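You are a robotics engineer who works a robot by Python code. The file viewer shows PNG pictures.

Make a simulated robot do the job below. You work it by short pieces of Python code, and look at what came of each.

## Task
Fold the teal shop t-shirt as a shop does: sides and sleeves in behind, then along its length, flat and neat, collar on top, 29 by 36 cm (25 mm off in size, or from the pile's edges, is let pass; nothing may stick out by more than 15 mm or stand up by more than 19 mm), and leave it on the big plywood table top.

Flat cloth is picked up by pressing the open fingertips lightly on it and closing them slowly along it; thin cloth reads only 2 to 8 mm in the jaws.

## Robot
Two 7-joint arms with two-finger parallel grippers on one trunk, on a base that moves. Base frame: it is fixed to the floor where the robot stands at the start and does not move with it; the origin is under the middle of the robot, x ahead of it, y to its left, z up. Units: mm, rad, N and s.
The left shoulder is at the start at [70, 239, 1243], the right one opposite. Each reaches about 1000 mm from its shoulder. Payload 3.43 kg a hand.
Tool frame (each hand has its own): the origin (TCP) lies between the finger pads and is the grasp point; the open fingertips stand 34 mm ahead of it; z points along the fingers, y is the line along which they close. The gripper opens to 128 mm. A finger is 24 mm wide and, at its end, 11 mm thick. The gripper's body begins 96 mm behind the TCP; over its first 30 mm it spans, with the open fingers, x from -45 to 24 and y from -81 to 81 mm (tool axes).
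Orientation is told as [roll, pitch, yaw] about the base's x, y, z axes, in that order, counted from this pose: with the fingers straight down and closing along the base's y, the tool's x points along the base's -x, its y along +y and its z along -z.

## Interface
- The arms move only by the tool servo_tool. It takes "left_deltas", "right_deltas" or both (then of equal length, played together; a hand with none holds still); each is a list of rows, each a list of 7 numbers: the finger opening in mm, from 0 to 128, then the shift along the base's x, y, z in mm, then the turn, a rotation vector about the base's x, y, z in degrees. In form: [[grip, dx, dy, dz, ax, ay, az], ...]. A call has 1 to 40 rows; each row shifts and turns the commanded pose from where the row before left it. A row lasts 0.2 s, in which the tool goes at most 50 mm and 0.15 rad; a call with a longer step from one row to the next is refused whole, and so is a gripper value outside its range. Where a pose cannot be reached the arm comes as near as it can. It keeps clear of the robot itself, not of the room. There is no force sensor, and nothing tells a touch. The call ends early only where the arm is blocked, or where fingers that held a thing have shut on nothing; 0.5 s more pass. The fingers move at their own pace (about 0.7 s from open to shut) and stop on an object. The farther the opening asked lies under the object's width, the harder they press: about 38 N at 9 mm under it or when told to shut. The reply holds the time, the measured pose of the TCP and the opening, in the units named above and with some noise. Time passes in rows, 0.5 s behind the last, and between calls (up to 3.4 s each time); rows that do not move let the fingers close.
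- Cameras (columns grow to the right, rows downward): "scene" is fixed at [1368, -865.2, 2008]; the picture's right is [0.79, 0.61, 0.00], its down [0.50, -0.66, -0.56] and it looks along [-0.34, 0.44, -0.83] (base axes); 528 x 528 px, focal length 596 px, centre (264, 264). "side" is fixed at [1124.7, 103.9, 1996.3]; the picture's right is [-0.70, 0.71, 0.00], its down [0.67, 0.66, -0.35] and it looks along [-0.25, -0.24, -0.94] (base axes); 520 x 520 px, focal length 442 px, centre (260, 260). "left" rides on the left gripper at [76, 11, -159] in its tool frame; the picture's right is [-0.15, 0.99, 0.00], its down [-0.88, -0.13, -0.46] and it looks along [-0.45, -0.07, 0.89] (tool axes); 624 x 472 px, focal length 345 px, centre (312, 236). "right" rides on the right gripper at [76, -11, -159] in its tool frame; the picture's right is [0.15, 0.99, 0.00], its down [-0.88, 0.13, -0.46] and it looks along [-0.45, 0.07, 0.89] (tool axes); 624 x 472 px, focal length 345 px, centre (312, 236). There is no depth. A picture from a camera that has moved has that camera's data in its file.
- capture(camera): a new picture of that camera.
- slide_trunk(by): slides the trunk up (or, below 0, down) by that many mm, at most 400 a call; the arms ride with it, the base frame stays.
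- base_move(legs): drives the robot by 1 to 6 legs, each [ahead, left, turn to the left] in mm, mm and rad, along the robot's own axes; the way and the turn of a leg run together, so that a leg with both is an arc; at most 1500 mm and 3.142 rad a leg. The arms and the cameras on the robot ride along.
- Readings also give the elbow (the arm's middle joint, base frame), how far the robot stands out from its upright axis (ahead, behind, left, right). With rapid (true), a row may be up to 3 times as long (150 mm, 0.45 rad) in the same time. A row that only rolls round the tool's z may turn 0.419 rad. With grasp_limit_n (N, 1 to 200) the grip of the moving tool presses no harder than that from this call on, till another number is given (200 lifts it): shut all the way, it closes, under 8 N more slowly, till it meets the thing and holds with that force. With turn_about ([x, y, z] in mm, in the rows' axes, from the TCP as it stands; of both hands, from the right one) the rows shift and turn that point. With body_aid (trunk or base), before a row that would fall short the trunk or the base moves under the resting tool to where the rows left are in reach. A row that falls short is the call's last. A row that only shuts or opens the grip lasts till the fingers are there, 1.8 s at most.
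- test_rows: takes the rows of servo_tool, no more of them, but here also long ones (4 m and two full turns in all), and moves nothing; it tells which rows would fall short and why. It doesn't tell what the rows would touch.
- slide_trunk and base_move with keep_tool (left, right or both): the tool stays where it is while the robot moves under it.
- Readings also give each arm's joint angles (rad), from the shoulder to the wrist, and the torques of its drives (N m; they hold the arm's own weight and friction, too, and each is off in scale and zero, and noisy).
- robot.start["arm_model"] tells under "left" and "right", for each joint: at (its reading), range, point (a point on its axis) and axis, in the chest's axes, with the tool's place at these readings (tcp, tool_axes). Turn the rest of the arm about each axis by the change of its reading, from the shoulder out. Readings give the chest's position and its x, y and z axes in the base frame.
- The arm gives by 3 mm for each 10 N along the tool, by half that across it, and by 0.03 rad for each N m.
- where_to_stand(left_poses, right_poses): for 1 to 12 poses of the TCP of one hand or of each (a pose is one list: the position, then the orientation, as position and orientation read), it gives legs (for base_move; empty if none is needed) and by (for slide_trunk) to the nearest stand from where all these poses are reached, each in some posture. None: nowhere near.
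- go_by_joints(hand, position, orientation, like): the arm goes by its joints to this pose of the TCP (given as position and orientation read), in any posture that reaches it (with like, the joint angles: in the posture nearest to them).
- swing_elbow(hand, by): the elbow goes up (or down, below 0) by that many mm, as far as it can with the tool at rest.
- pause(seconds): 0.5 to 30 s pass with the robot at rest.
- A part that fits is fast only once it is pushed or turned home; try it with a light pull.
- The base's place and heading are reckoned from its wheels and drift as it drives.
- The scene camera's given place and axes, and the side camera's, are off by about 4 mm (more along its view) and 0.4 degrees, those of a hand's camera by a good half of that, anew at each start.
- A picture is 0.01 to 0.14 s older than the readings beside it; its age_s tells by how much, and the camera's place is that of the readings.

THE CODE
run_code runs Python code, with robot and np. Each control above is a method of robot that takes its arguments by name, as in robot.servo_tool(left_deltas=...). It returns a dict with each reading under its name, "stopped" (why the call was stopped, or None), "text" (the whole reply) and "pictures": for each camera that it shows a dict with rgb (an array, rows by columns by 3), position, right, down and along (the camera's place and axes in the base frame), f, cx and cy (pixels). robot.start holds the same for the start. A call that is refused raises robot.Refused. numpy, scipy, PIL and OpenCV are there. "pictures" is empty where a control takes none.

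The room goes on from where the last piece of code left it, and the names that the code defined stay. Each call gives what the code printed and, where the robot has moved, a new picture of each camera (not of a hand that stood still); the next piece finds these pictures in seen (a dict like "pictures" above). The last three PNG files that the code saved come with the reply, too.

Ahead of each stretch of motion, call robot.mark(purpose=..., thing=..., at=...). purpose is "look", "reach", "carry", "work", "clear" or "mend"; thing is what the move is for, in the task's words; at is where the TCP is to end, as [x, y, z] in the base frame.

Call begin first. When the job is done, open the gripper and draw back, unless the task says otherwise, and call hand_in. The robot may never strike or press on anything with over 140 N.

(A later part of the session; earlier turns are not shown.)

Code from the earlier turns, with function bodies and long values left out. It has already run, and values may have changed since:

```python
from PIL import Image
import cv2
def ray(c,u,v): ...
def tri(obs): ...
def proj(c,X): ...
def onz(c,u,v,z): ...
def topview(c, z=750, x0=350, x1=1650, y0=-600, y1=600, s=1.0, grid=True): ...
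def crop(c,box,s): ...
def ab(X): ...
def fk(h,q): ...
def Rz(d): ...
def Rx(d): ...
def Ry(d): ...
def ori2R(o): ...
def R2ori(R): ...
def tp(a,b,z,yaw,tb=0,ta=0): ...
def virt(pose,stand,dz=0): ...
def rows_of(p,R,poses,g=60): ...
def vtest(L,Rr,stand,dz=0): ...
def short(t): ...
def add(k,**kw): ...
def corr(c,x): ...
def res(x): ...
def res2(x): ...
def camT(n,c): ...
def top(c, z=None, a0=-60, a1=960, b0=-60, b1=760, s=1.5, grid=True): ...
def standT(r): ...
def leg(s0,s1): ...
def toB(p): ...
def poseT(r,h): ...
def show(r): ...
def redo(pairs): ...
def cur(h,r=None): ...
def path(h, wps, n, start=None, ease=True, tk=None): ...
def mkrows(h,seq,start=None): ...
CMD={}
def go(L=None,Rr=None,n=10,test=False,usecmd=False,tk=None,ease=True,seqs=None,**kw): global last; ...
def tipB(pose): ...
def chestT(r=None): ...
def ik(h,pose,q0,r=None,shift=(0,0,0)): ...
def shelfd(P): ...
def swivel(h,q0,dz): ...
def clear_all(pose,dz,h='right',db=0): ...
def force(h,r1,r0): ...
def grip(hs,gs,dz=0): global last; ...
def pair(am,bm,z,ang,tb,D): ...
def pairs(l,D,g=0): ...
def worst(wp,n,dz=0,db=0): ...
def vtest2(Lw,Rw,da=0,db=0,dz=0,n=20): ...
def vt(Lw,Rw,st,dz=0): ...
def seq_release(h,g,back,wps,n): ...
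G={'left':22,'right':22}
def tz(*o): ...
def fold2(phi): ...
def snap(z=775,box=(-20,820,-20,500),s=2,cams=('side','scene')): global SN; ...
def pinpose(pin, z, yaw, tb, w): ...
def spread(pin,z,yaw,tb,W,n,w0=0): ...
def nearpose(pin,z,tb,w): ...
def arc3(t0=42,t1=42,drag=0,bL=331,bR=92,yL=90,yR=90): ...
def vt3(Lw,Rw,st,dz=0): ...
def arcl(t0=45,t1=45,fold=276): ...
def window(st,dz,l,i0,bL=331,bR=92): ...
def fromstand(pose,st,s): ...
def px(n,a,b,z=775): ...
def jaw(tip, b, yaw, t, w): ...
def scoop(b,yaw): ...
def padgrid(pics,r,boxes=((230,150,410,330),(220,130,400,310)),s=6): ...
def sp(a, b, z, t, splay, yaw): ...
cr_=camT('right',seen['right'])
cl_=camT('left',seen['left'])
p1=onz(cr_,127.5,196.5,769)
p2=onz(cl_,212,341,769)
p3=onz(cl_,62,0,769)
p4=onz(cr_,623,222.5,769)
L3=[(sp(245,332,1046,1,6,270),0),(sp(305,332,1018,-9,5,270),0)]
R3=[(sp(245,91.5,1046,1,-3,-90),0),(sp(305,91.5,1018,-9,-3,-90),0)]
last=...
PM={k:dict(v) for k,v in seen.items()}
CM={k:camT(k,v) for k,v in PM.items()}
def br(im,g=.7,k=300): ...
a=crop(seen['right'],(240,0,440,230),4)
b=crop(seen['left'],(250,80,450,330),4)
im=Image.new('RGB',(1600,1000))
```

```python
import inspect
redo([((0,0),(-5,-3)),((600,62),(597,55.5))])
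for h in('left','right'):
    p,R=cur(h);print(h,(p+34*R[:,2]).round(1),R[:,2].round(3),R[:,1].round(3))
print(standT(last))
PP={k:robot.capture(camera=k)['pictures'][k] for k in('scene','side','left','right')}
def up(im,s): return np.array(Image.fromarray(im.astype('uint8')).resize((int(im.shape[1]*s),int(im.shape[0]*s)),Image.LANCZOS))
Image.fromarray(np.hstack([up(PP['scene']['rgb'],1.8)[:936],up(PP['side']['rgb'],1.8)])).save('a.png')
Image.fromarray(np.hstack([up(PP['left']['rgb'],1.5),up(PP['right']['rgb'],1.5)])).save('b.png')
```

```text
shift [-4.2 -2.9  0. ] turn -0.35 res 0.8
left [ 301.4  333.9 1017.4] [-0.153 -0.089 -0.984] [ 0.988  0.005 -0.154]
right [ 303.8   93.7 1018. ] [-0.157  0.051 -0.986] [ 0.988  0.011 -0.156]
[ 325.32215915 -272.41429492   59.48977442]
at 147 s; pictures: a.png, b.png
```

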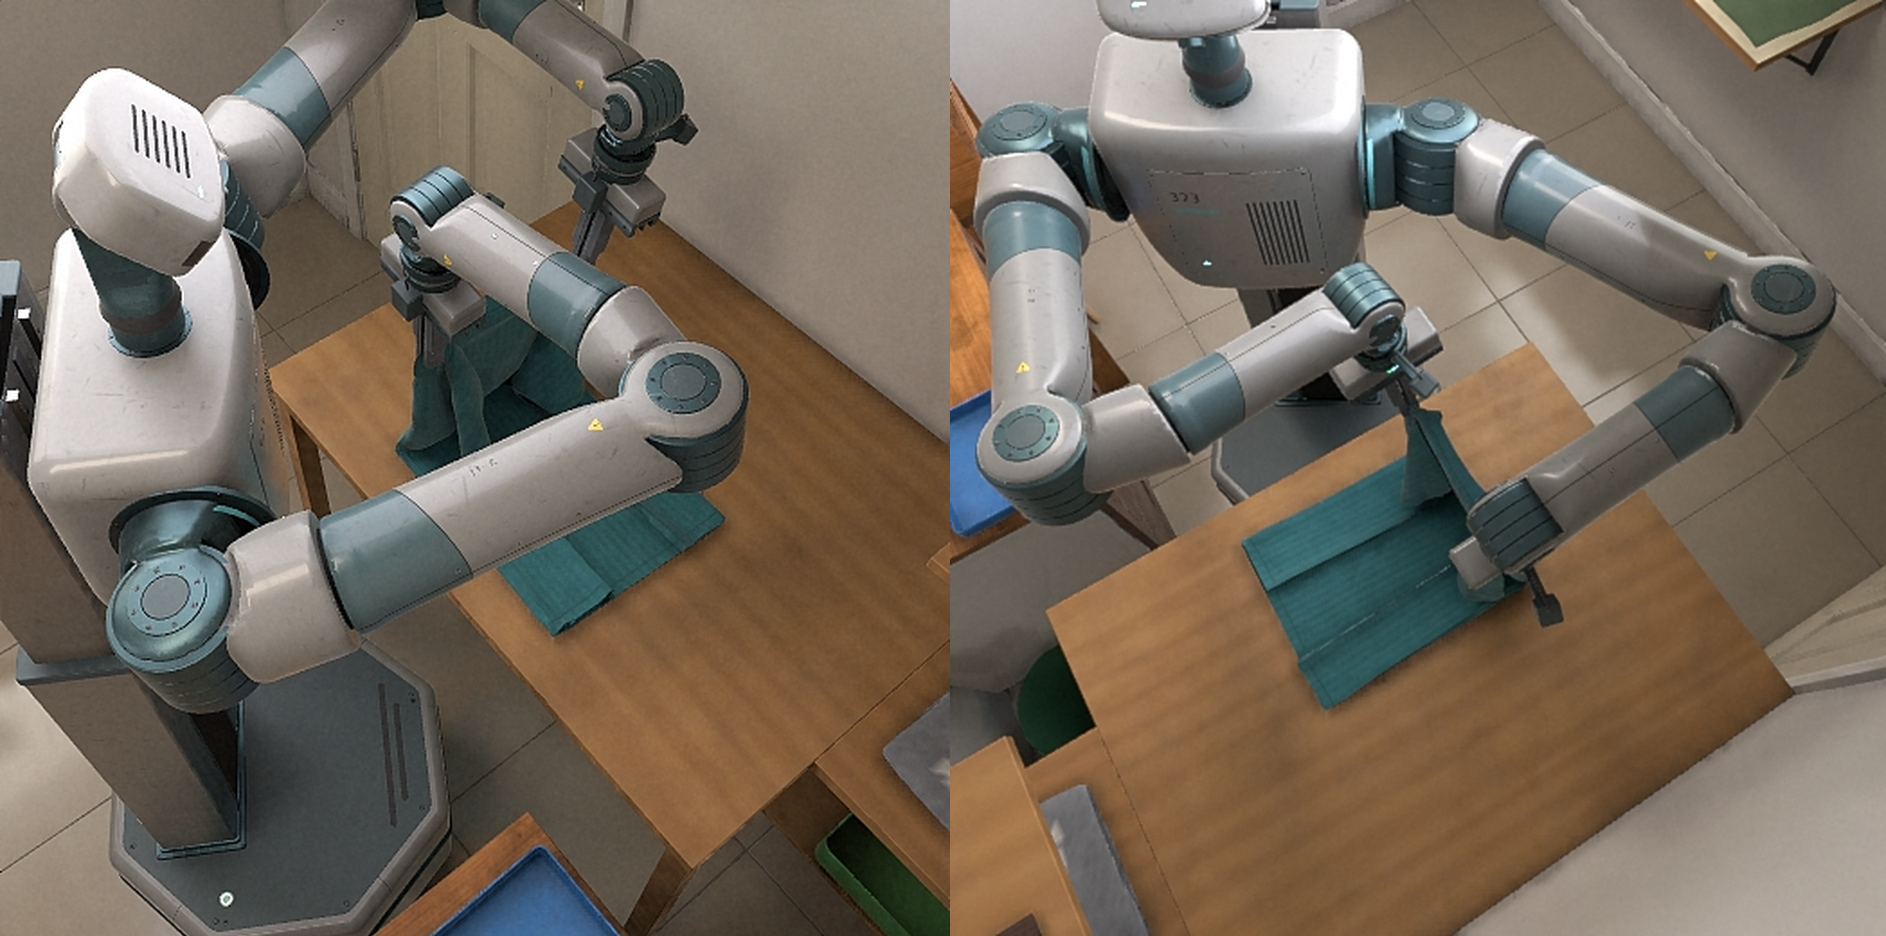

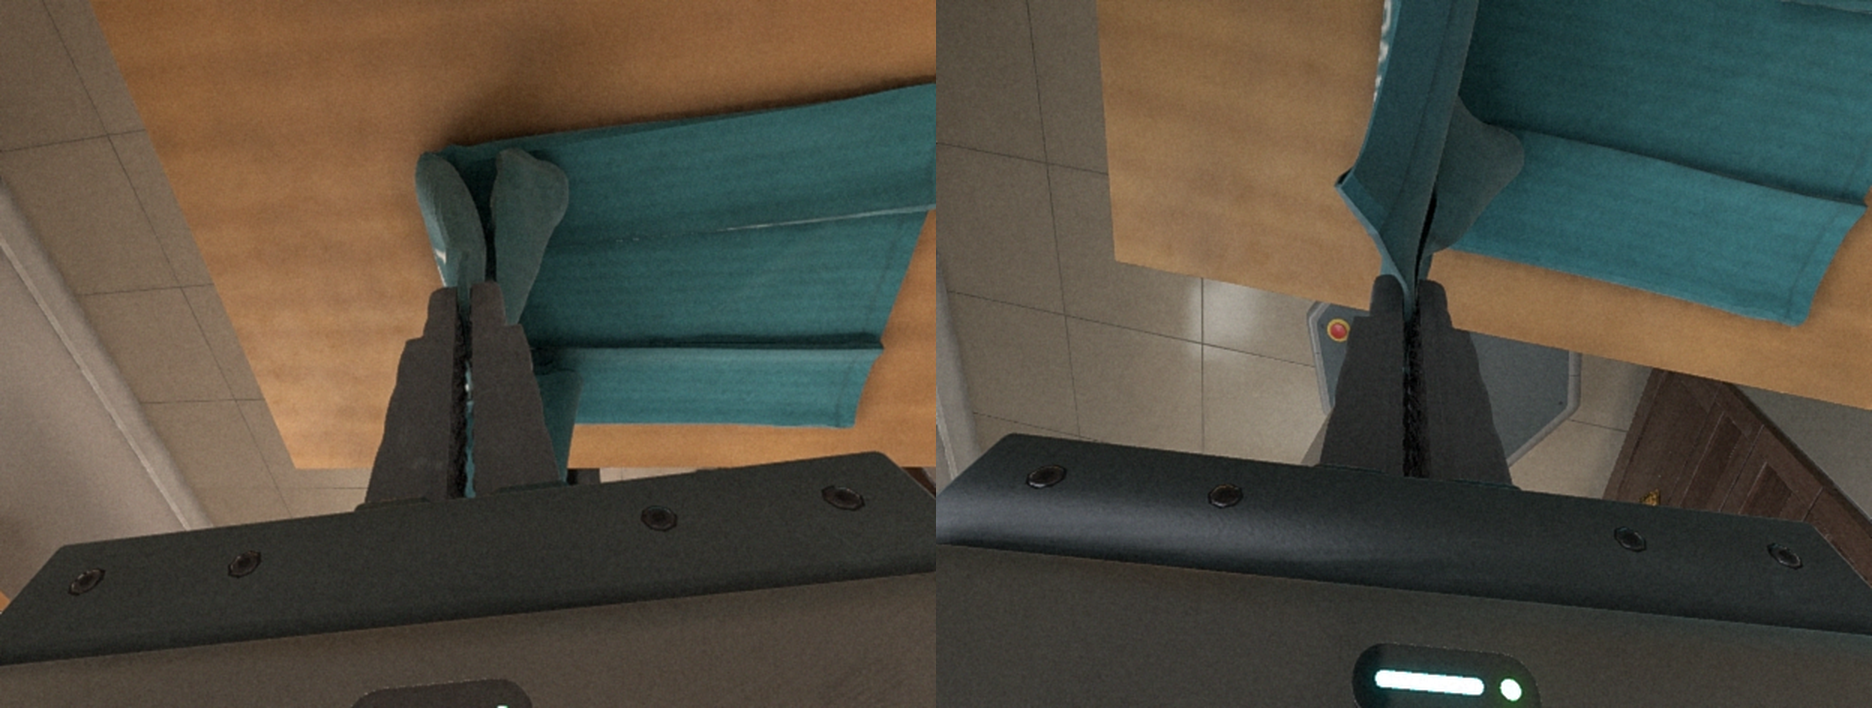

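```python
def avg(k,n=4):
    ps=[robot.capture(camera=k)['pictures'][k] for i in range(n)]
    p=dict(ps[0]);p['rgb']=np.mean([q['rgb'].astype(float) for q in ps],0);return p
PA={k:avg(k) for k in('scene','side','left','right')}
def cr(p,box,s,g=.7):
    im=p['rgb'][box[1]:box[3],box[0]:box[2]].astype('float32')
    im=255*(im/255)**g
    return cv2.resize(im,None,fx=s,fy=s,interpolation=cv2.INTER_CUBIC).clip(0,255).astype('uint8')
Image.fromarray(cr(PA['scene'],(200,130,360,290),6)).save('a.png')
Image.fromarray(cr(PA['side'],(220,200,360,360),6)).save('b.png')
Image.fromarray(np.hstack([cr(PA['left'],(250,60,450,340),3.5),cr(PA['right'],(240,0,440,280),3.5)])).save('c.png')
print(robot.capture(camera='side')['time_s'])
```

```text
Traceback (most recent call last):
  File "code71", line 12, in <module>
    print(robot.capture(camera='side')['time_s'])
          ~~~~~~~~~~~~~~~~~~~~~~~~~~~~^^^^^^^^^^
KeyError: 'time_s'
at 147 s; pictures: a.png, b.png, c.png
```

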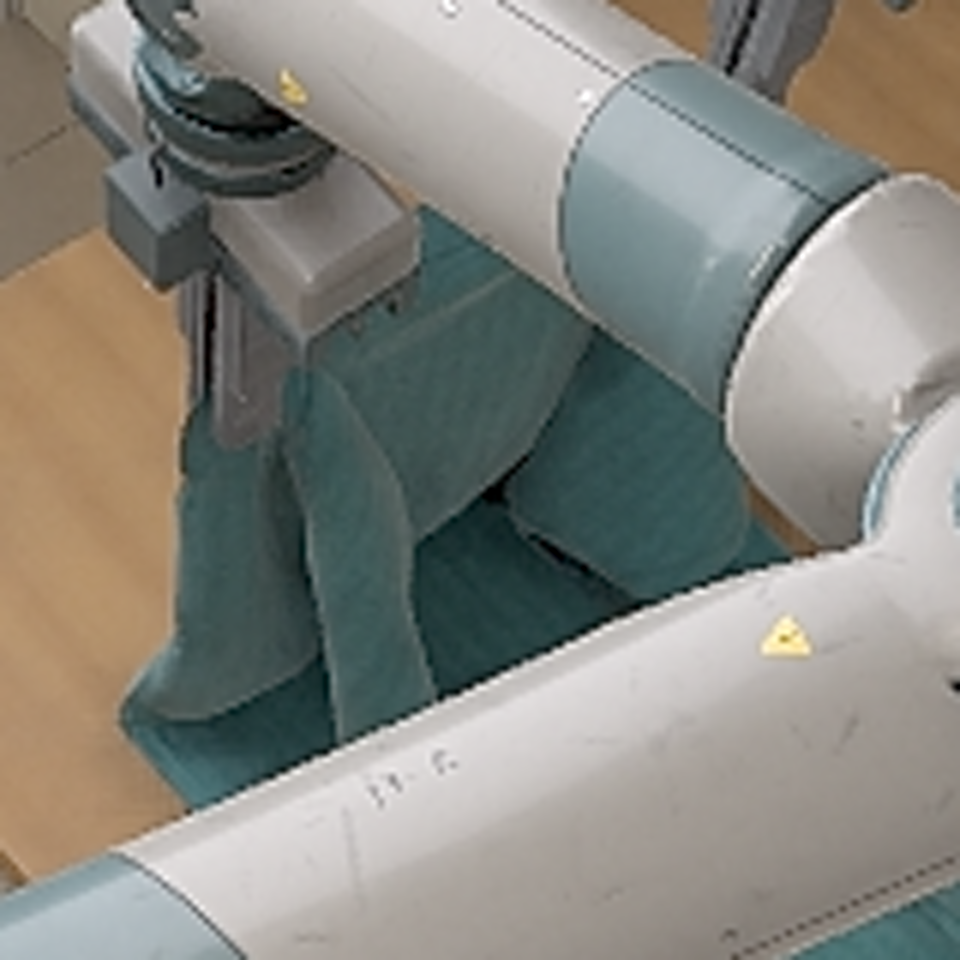

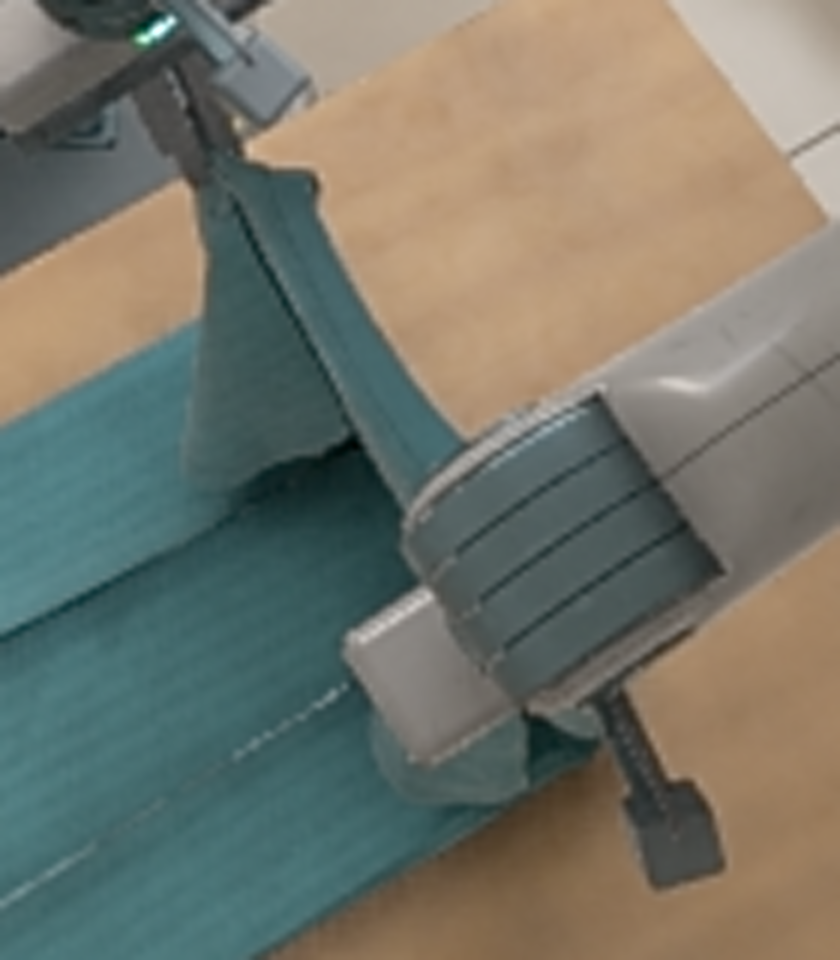

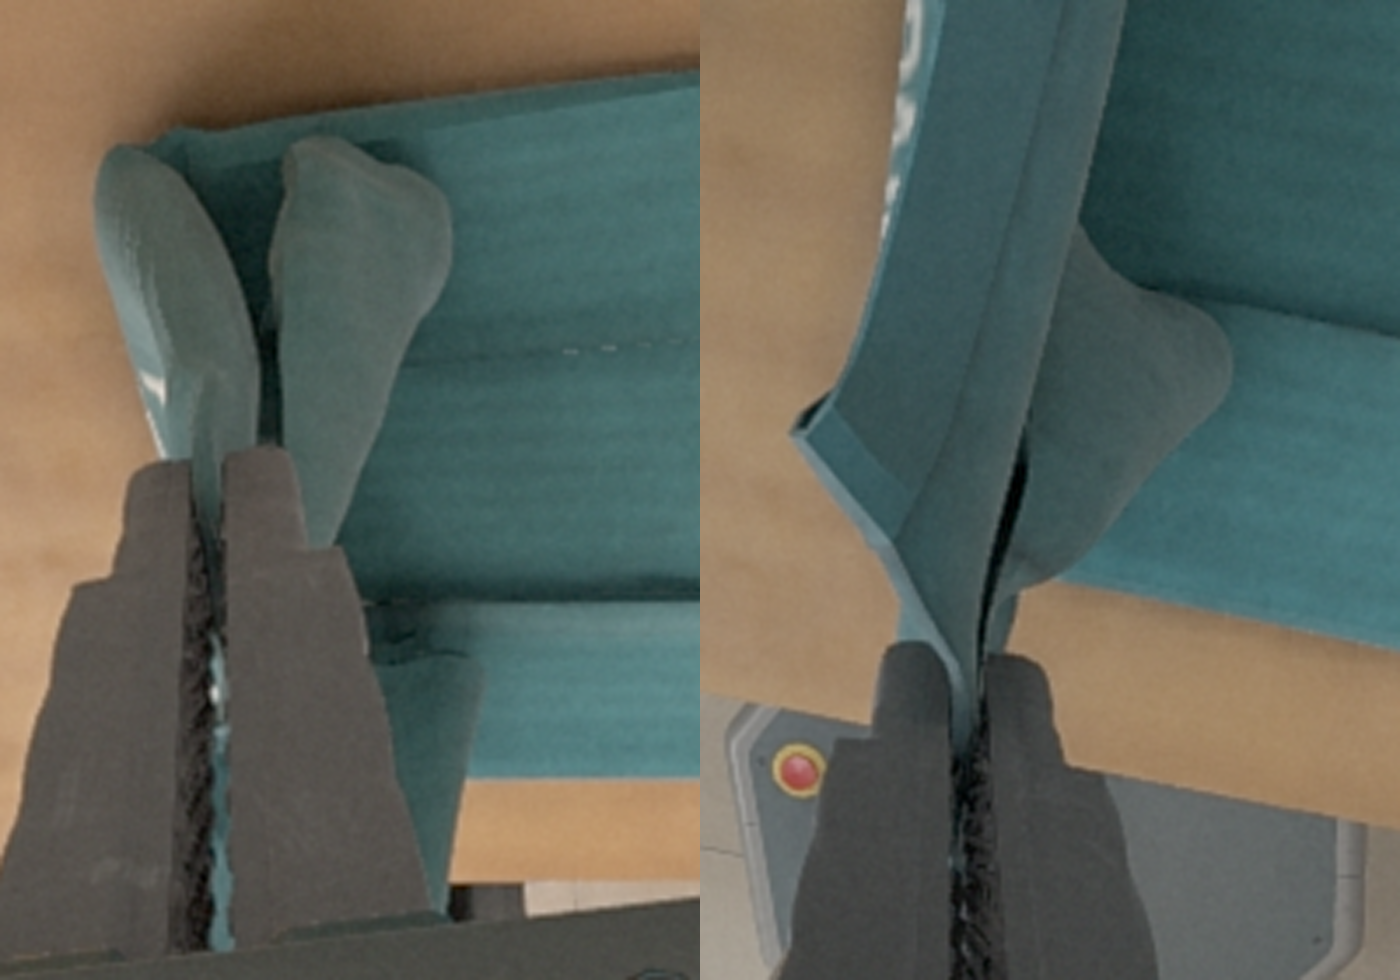

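```python
Lw=[(sp(390,333,985,-20,4.5,270),0),(sp(460,331,920,-34,3.5,270),0),(sp(508,330,850,-46,2.5,270),0),(sp(530,329,803,-54,2,270),0),(sp(590,329,840,-48,0,270),20)]
Rw=[(sp(390,93,985,-20,-2.5,-90),0),(sp(460,91,920,-34,-2,-90),0),(sp(508,90,850,-46,-1.5,-90),0),(sp(530,89,803,-54,-1,-90),0),(sp(590,89,840,-48,0,-90),20)]
go(Lw,Rw,n=24,test=True)
```

```text
test [(np.float64(23.7), np.float64(2.9)), (np.float64(23.7), np.float64(2.9))] left hand would fall short: row 19, 21, 23 (row 19: joint 6 at its end ; short by 11.0 mm and 0.035 rad; no clear posture reaches the last pose from here; it does with the base 0.0 mm ahead and -200.0 to the left and the trunk moved by -150.0)
at 147 s; pictures: scene, side
```

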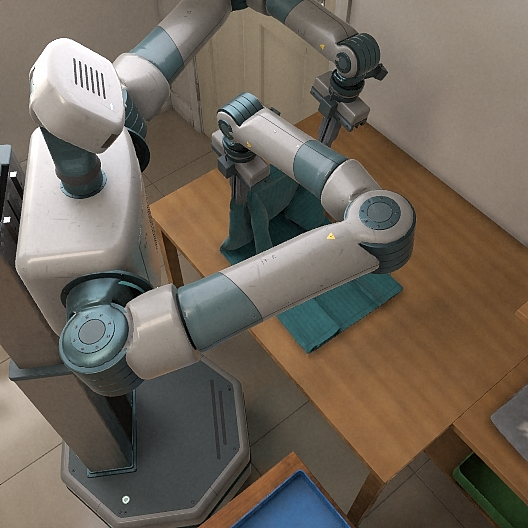

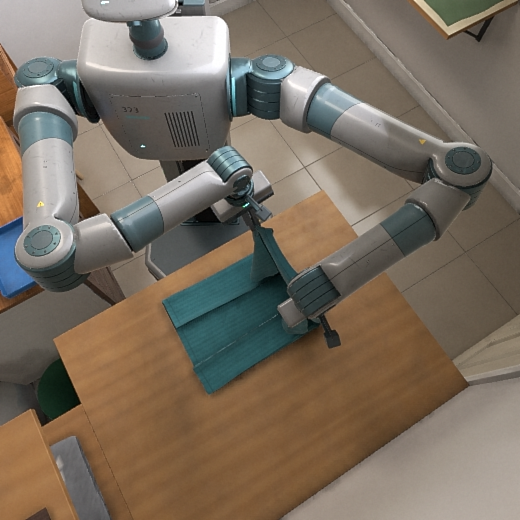

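```python
Lw=[(sp(390,333,985,-20,4.5,270),0),(sp(460,331,920,-31,3.5,270),0),(sp(508,330,850,-41,2.5,270),0),(sp(530,329,803,-48,2,270),0),(sp(590,329,835,-42,0,270),20)]
Rw=[(sp(390,93,985,-20,-2.5,-90),0),(sp(460,91,920,-31,-2,-90),0),(sp(508,90,850,-41,-1.5,-90),0),(sp(530,89,803,-48,-1,-90),0),(sp(590,89,835,-42,0,-90),20)]
go(Lw,Rw,n=24,test=True)
for w in Rw: print(clear_all(w[0],0))
for w in Lw: print((w[0][0]-236*w[0][1][:,2]).round())
```

```text
test [(np.float64(23.4), np.float64(2.5)), (np.float64(23.2), np.float64(2.5))] left hand would fall short: row 23 (row 23: joint 2 at its end ; short by 7.0 mm and 0.0 rad; no clear posture reaches the last pose from here; it does with the base 100.0 mm ahead and 0.0 to the left and the trunk moved by -300.0)
(419, [(259, 814, 1237), (304, 804, 1318), (357, 773, 1394), (402, 725, 1459), (431, 661, 1509)])
(422, [(275, 900, 1176), (277, 891, 1256), (287, 861, 1330), (302, 812, 1393), (315, 749, 1442)])
(467, [(256, 930, 1115), (251, 929, 1186), (245, 908, 1253), (243, 869, 1310), (244, 815, 1353)])
(512, [(255, 930, 1075), (252, 934, 1139), (243, 920, 1198), (233, 890, 1249), (225, 844, 1288)])
(508, [(206, 948, 1108), (206, 952, 1175), (206, 939, 1238), (205, 909, 1292), (203, 864, 1333)])
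[ 482.  354. 1238.]
[ 599.  347. 1151.]
[ 685.  342. 1054.]
[731. 338. 984.]
[ 771.  329. 1036.]
at 147 s; pictures: scene, side
```

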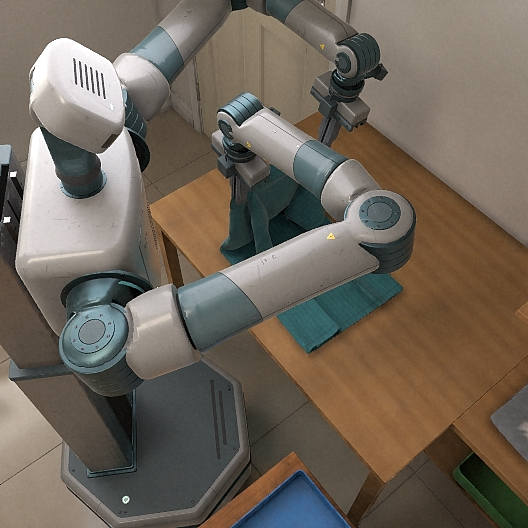

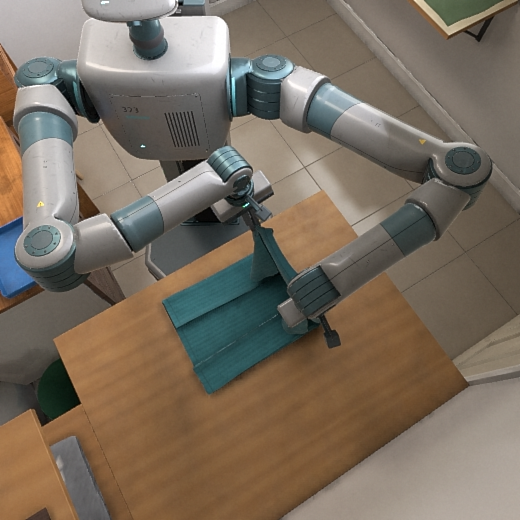

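```python
robot.mark(purpose='work',thing='teal t-shirt: fold along its length, collar on top',at=toB([530,329,803]))
go(Lw[:3],Rw[:3],n=16)
snap(z=780,box=(150,720,-20,440),s=2.5)
```

```text
[(np.float64(23.1), np.float64(2.5)), (np.float64(22.9), np.float64(2.5))]
t 151.9 stopped None stand [ 325.2 -272.4   59.5] chest z 1229.9
left tip [509.  330.1 850.1] z [-0.655 -0.047 -0.754] gap 3.8 elbow [ 383.  273. 1198.] q [1.532, 0.031, -2.087, 1.007, -1.342, 1.829, 1.477] tau [30.5, -1.51, 5.67, -4.33, -0.31, 0.76, -0.25]
right tip [508.6  89.9 850.3] z [-0.656  0.028 -0.754] gap 4.1 elbow [ 930. -149. 1092.] q [1.187, 0.62, -1.59, 2.049, -1.482, 0.942, 0.756] tau [21.31, 2.6, 9.51, 3.27, 0.0, -0.38, 0.12]
at 152 s; pictures: scene, right, left, side, t1.png, t2.png
```

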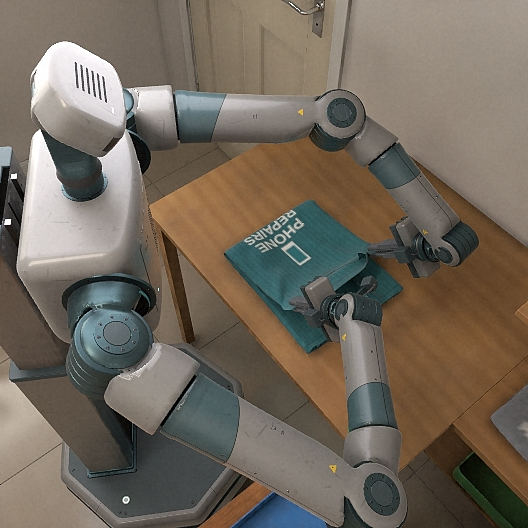

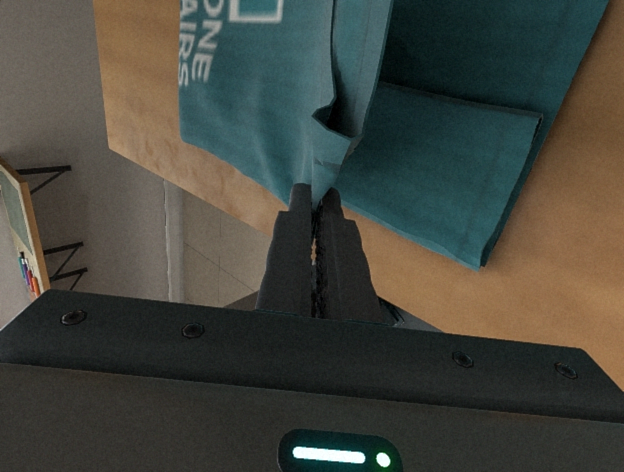

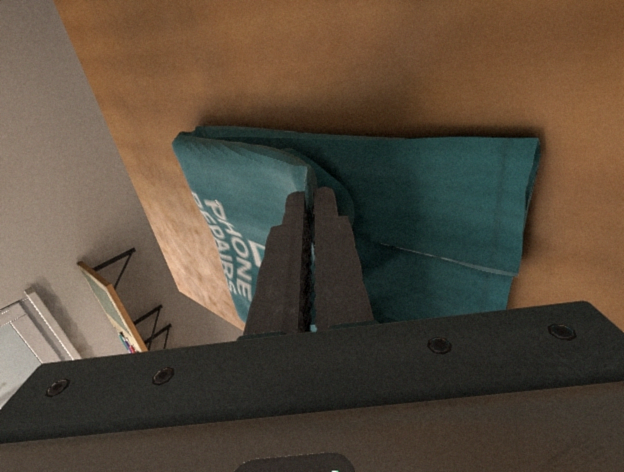

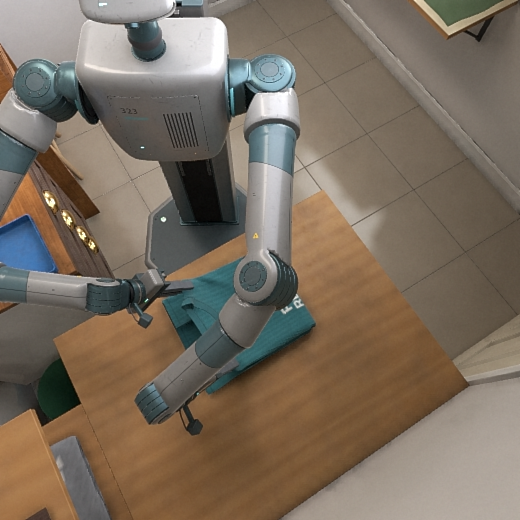

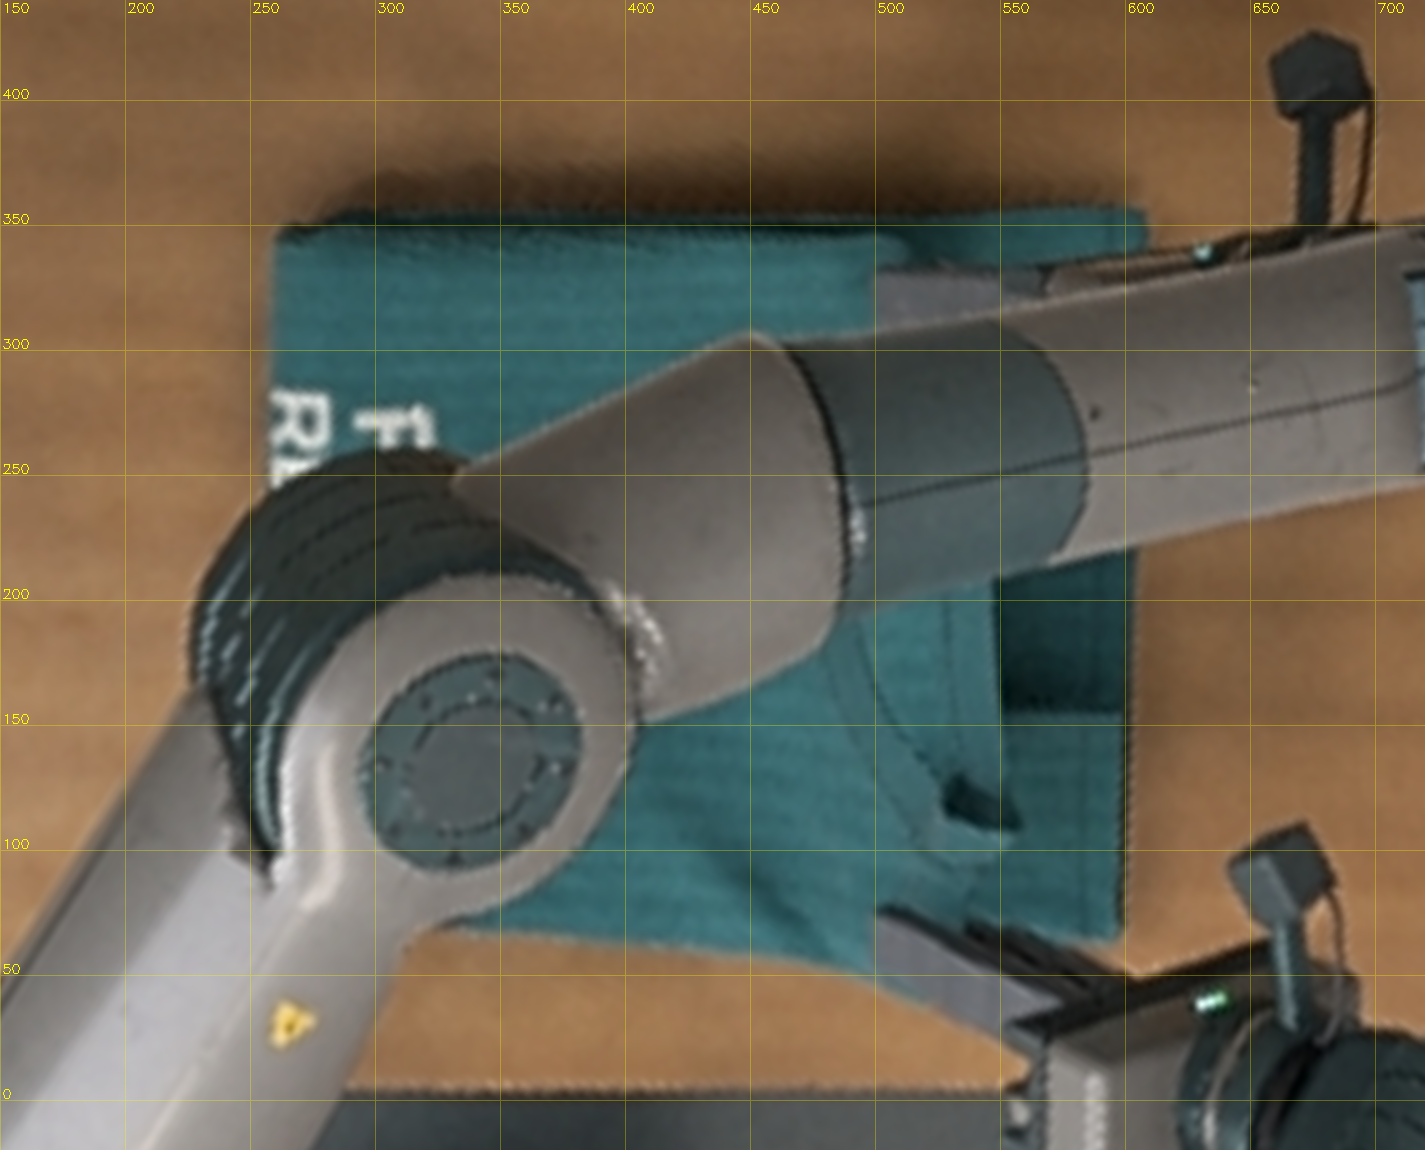

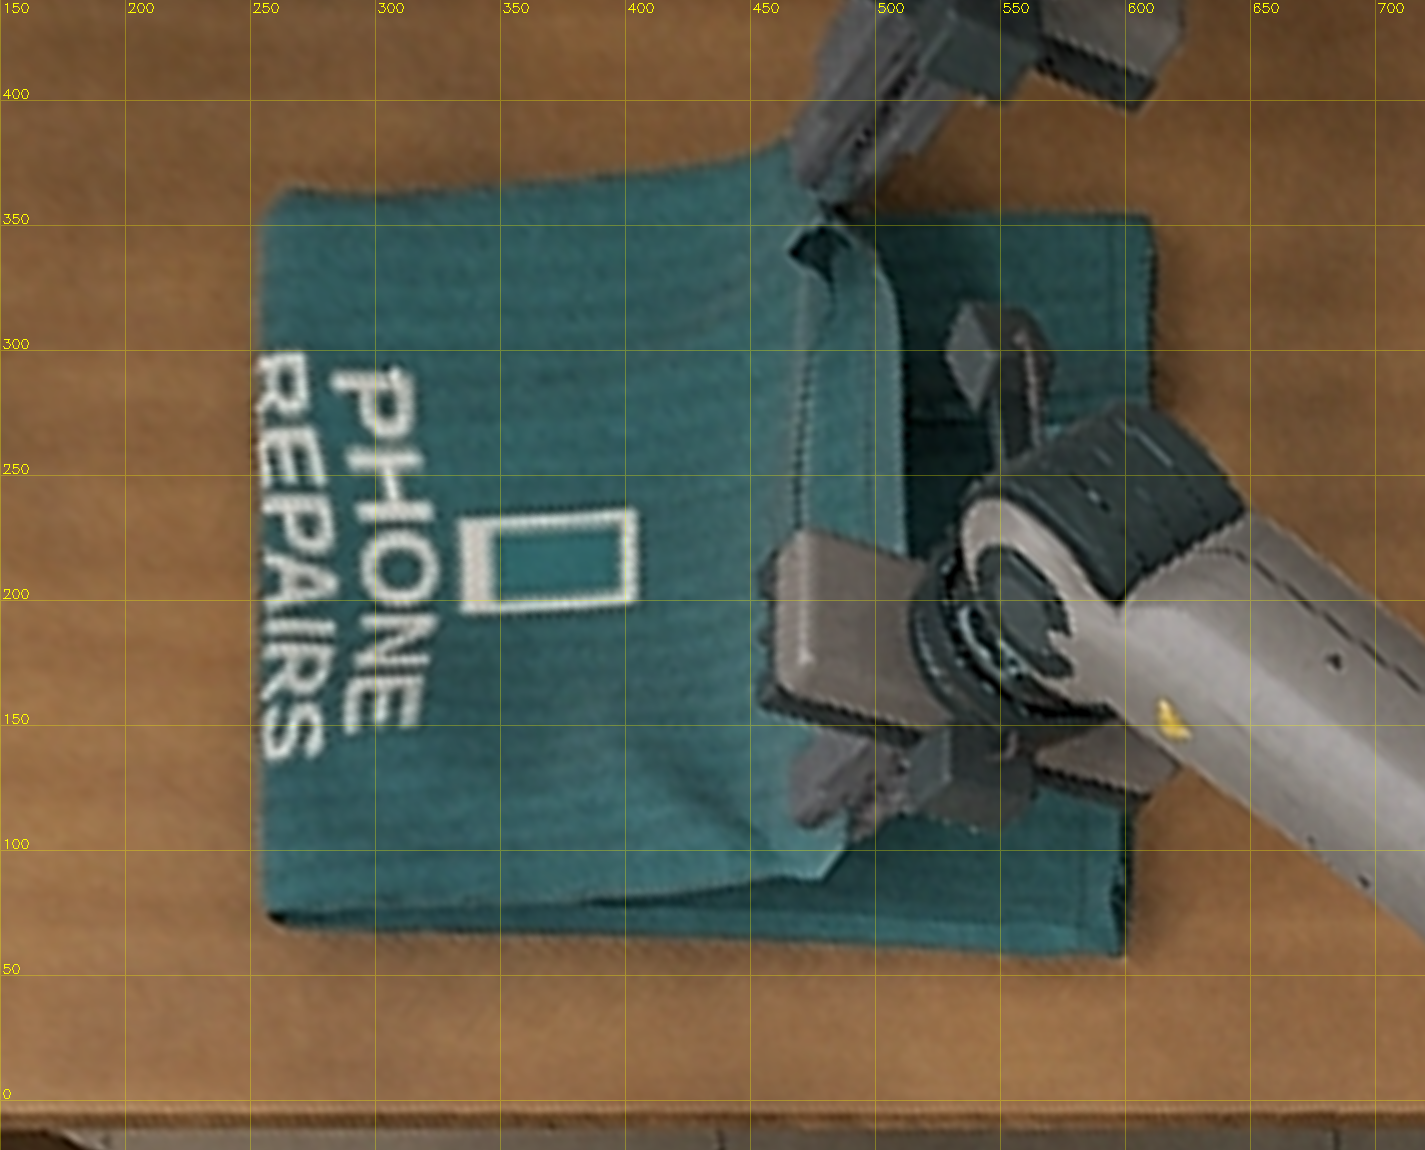

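```python
L2=[(sp(521,329.5,824,-45,2,270),0),(sp(528,329,799,-48,2,270),0)]
R2=[(sp(521,89.5,824,-45,-1,-90),0),(sp(528,89,799,-48,-1,-90),0)]
go(L2,R2,n=5,usecmd=True,test=True)
robot.mark(purpose='work',thing='teal t-shirt: fold along its length, collar on top',at=toB([528,329,799]))
go(L2,R2,n=5,usecmd=True)
snap(z=785,box=(150,720,-20,440),s=2.5)
```

```text
test [(np.float64(14.1), np.float64(1.8)), (np.float64(14.1), np.float64(1.8))] every row is in reach
[(np.float64(14.1), np.float64(1.8)), (np.float64(14.1), np.float64(1.8))]
t 154.4 stopped None stand [ 325.2 -272.4   59.5] chest z 1229.9
left tip [529.5 328.5 798.7] z [-0.741 -0.033 -0.67 ] gap 3.8 elbow [ 447.  205. 1124.] q [1.356, -0.187, -2.176, 0.548, -1.412, 1.906, 1.265] tau [30.45, -2.44, 2.84, -5.35, -0.38, 0.77, -0.24]
right tip [529.1  88.6 799.3] z [-0.745  0.018 -0.667] gap 4.1 elbow [ 926. -184. 1049.] q [1.038, 0.661, -1.55, 1.888, -1.321, 0.916, 0.422] tau [20.44, 4.18, 8.96, 4.27, 0.22, -0.18, 0.03]
at 154 s; pictures: scene, right, left, side, t1.png, t2.png
```

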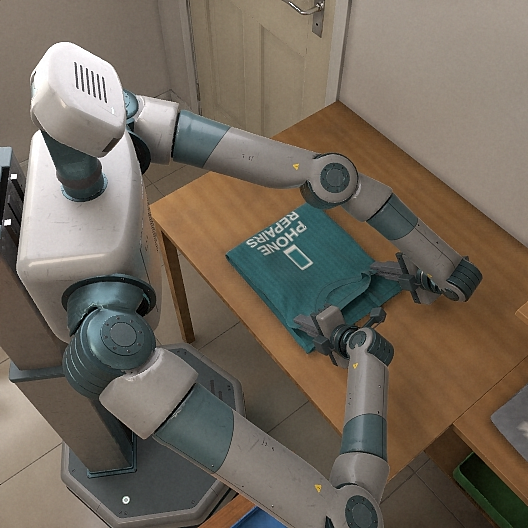

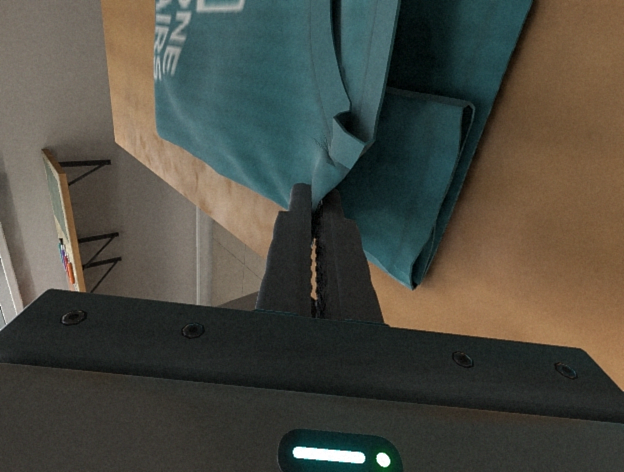

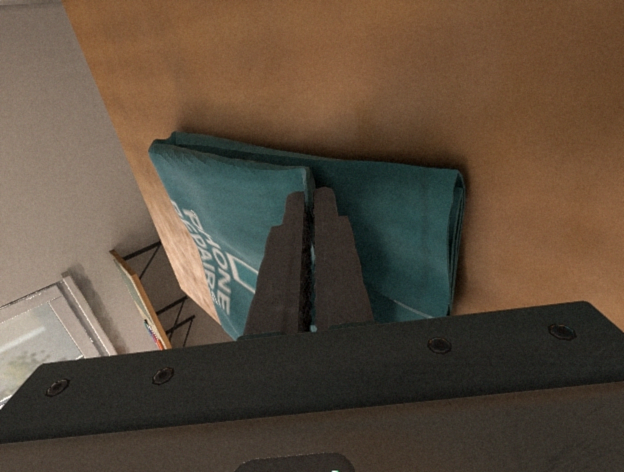

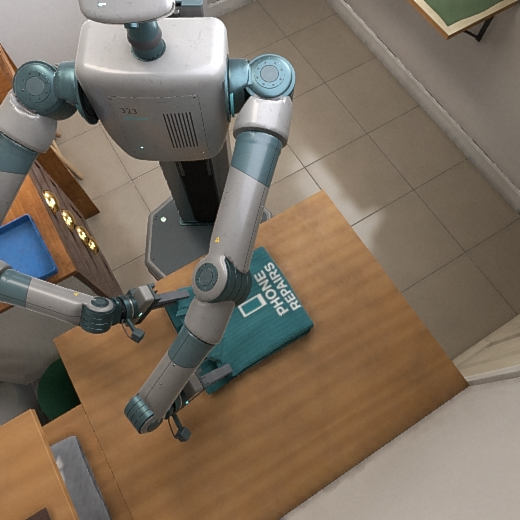

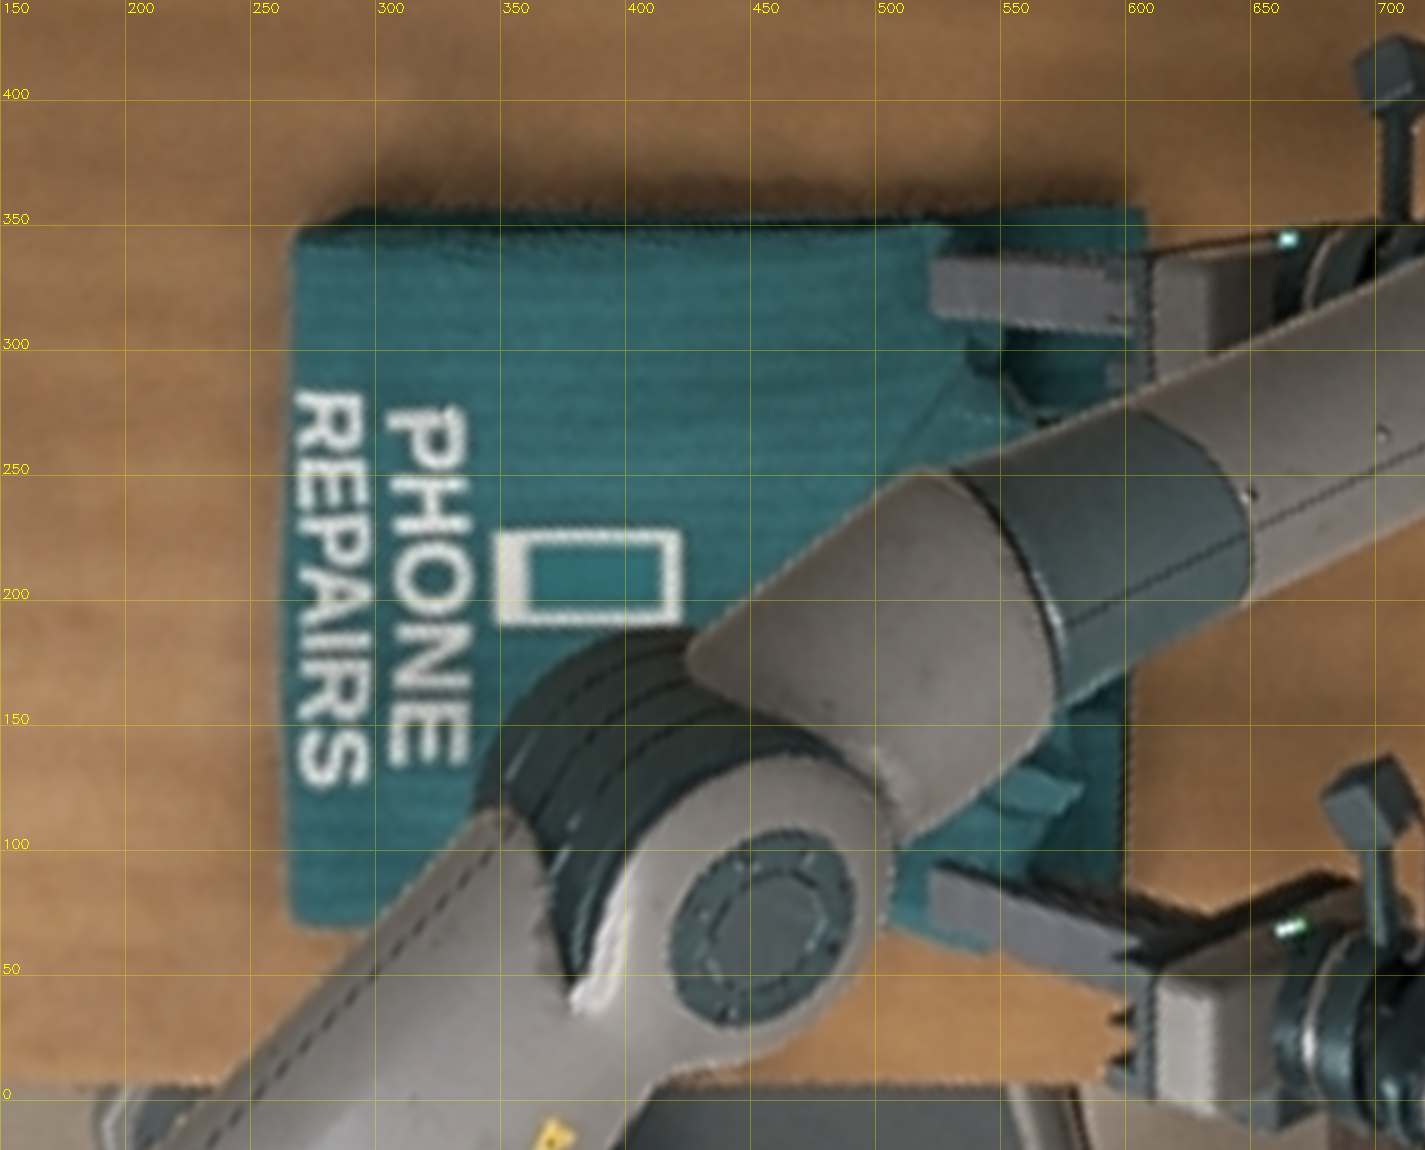

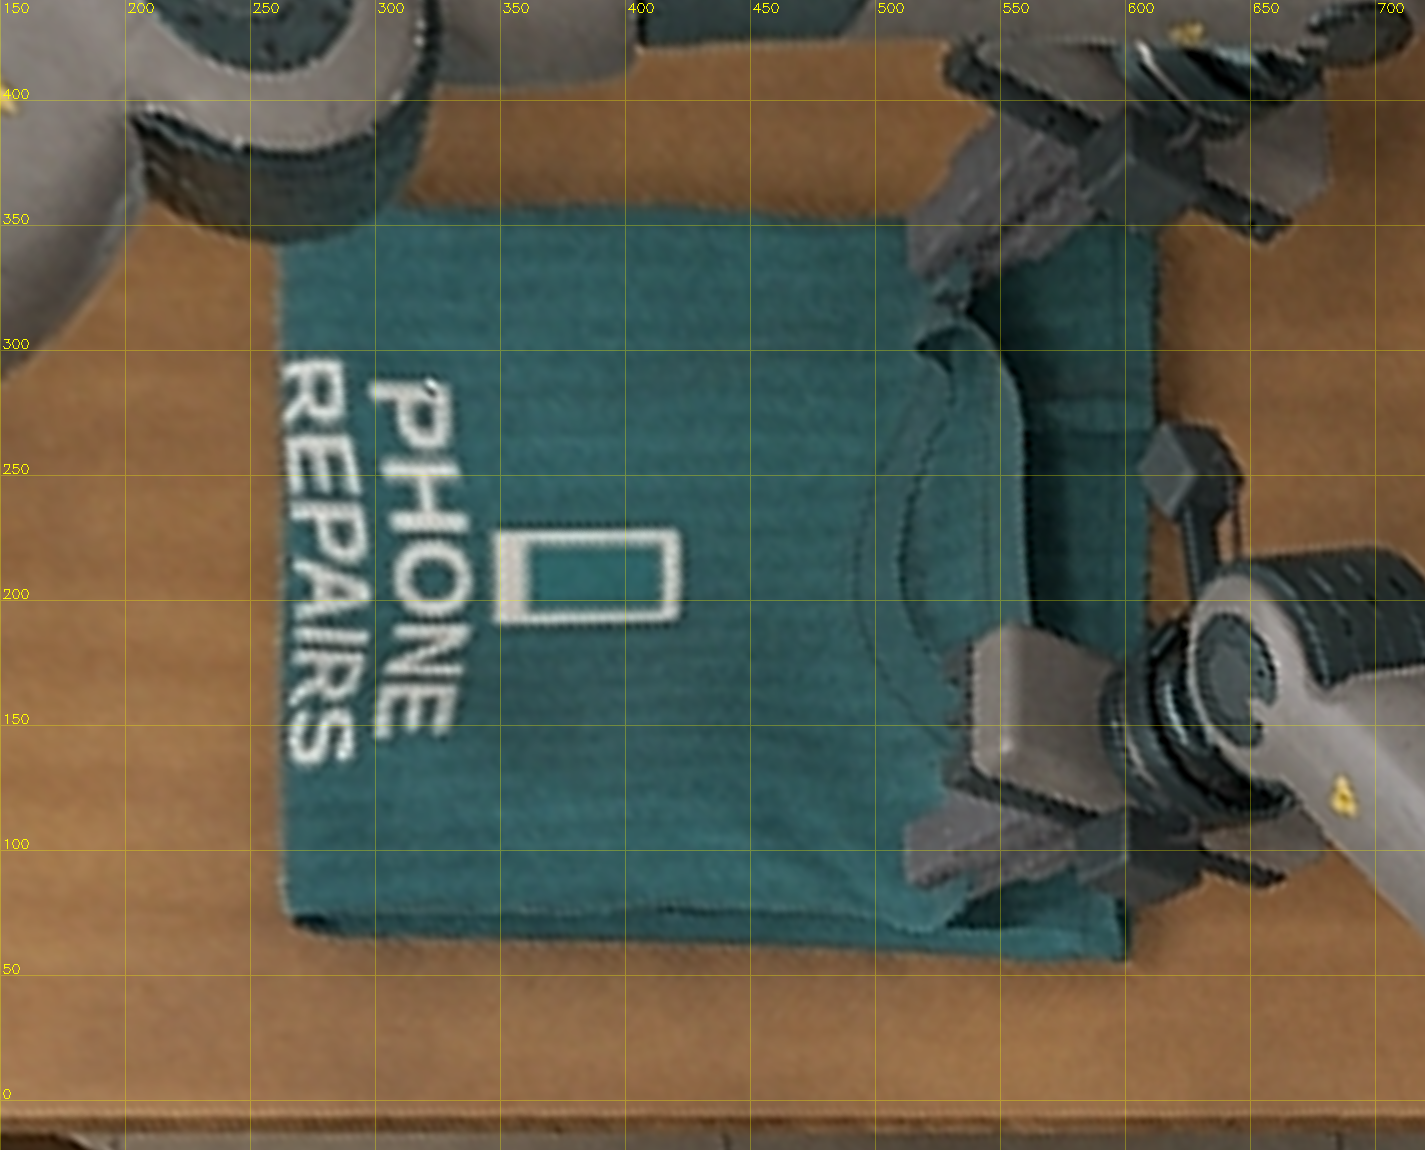

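```python
L3=[(sp(528,329,799,-48,2,270),16),(sp(563,329,818,-44,1,270),18),(sp(580,329,870,-28,0,270),40)]
R3=[(sp(528,89,799,-48,-1,-90),16),(sp(563,89,818,-44,0,-90),18),(sp(590,85,870,-28,0,-90),40)]
sq={}
for h,w in(('left',L3),('right',R3)):
    g0=G[h];G[h]=16
    sq[h]=[(CMD[h],16),(CMD[h],16)]+path(h,w[1:],9,CMD[h]);G[h]=g0
go(seqs=sq,usecmd=True,test=True)
```

```text
test [(np.float64(15.3), np.float64(3.9)), (np.float64(15.4), np.float64(3.8))] every row is in reach
at 154 s; pictures: scene, side
```

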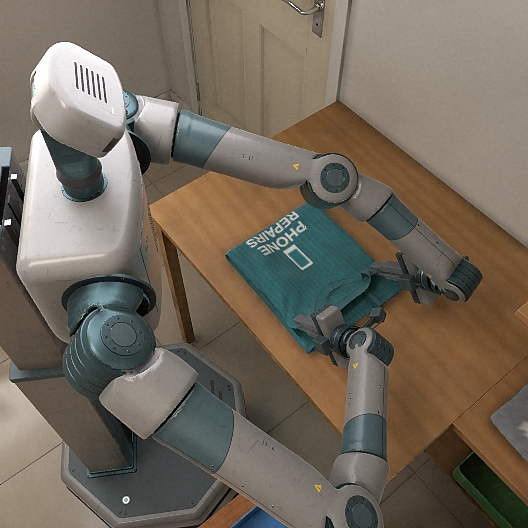

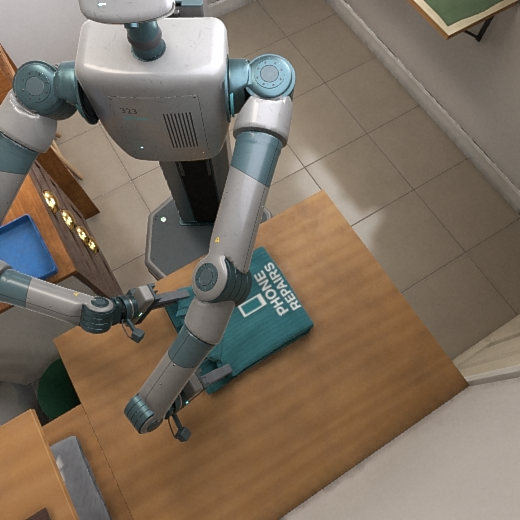

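```python
for h in sq: sq[h]=[(p,17) for p,g in sq[h]]
robot.mark(purpose='clear',thing='teal t-shirt',at=toB([580,329,870]))
go(seqs=sq,usecmd=True)
snap(z=785,box=(150,720,-20,440),s=2.5)
```

```text
[(np.float64(15.3), np.float64(3.9)), (np.float64(15.4), np.float64(3.8))]
t 158.2 stopped None stand [ 325.2 -272.4   59.5] chest z 1231.5
left tip [581.2 328.9 870.1] z [-0.476  0.001 -0.879] gap 16.7 elbow [ 392.  268. 1224.] q [1.585, 0.007, -2.016, 1.018, -1.356, 1.696, 1.494] tau [29.89, -1.57, 5.62, -5.03, -0.28, 0.55, -0.36]
right tip [591.   84.8 870.2] z [-0.474  0.002 -0.88 ] gap 17.1 elbow [ 950. -161. 1145.] q [1.326, 0.684, -1.609, 2.068, -1.491, 1.126, 0.773] tau [21.74, 2.08, 9.75, 2.34, -0.14, -0.25, 0.03]
at 158 s; pictures: scene, right, left, side, t1.png, t2.png
```

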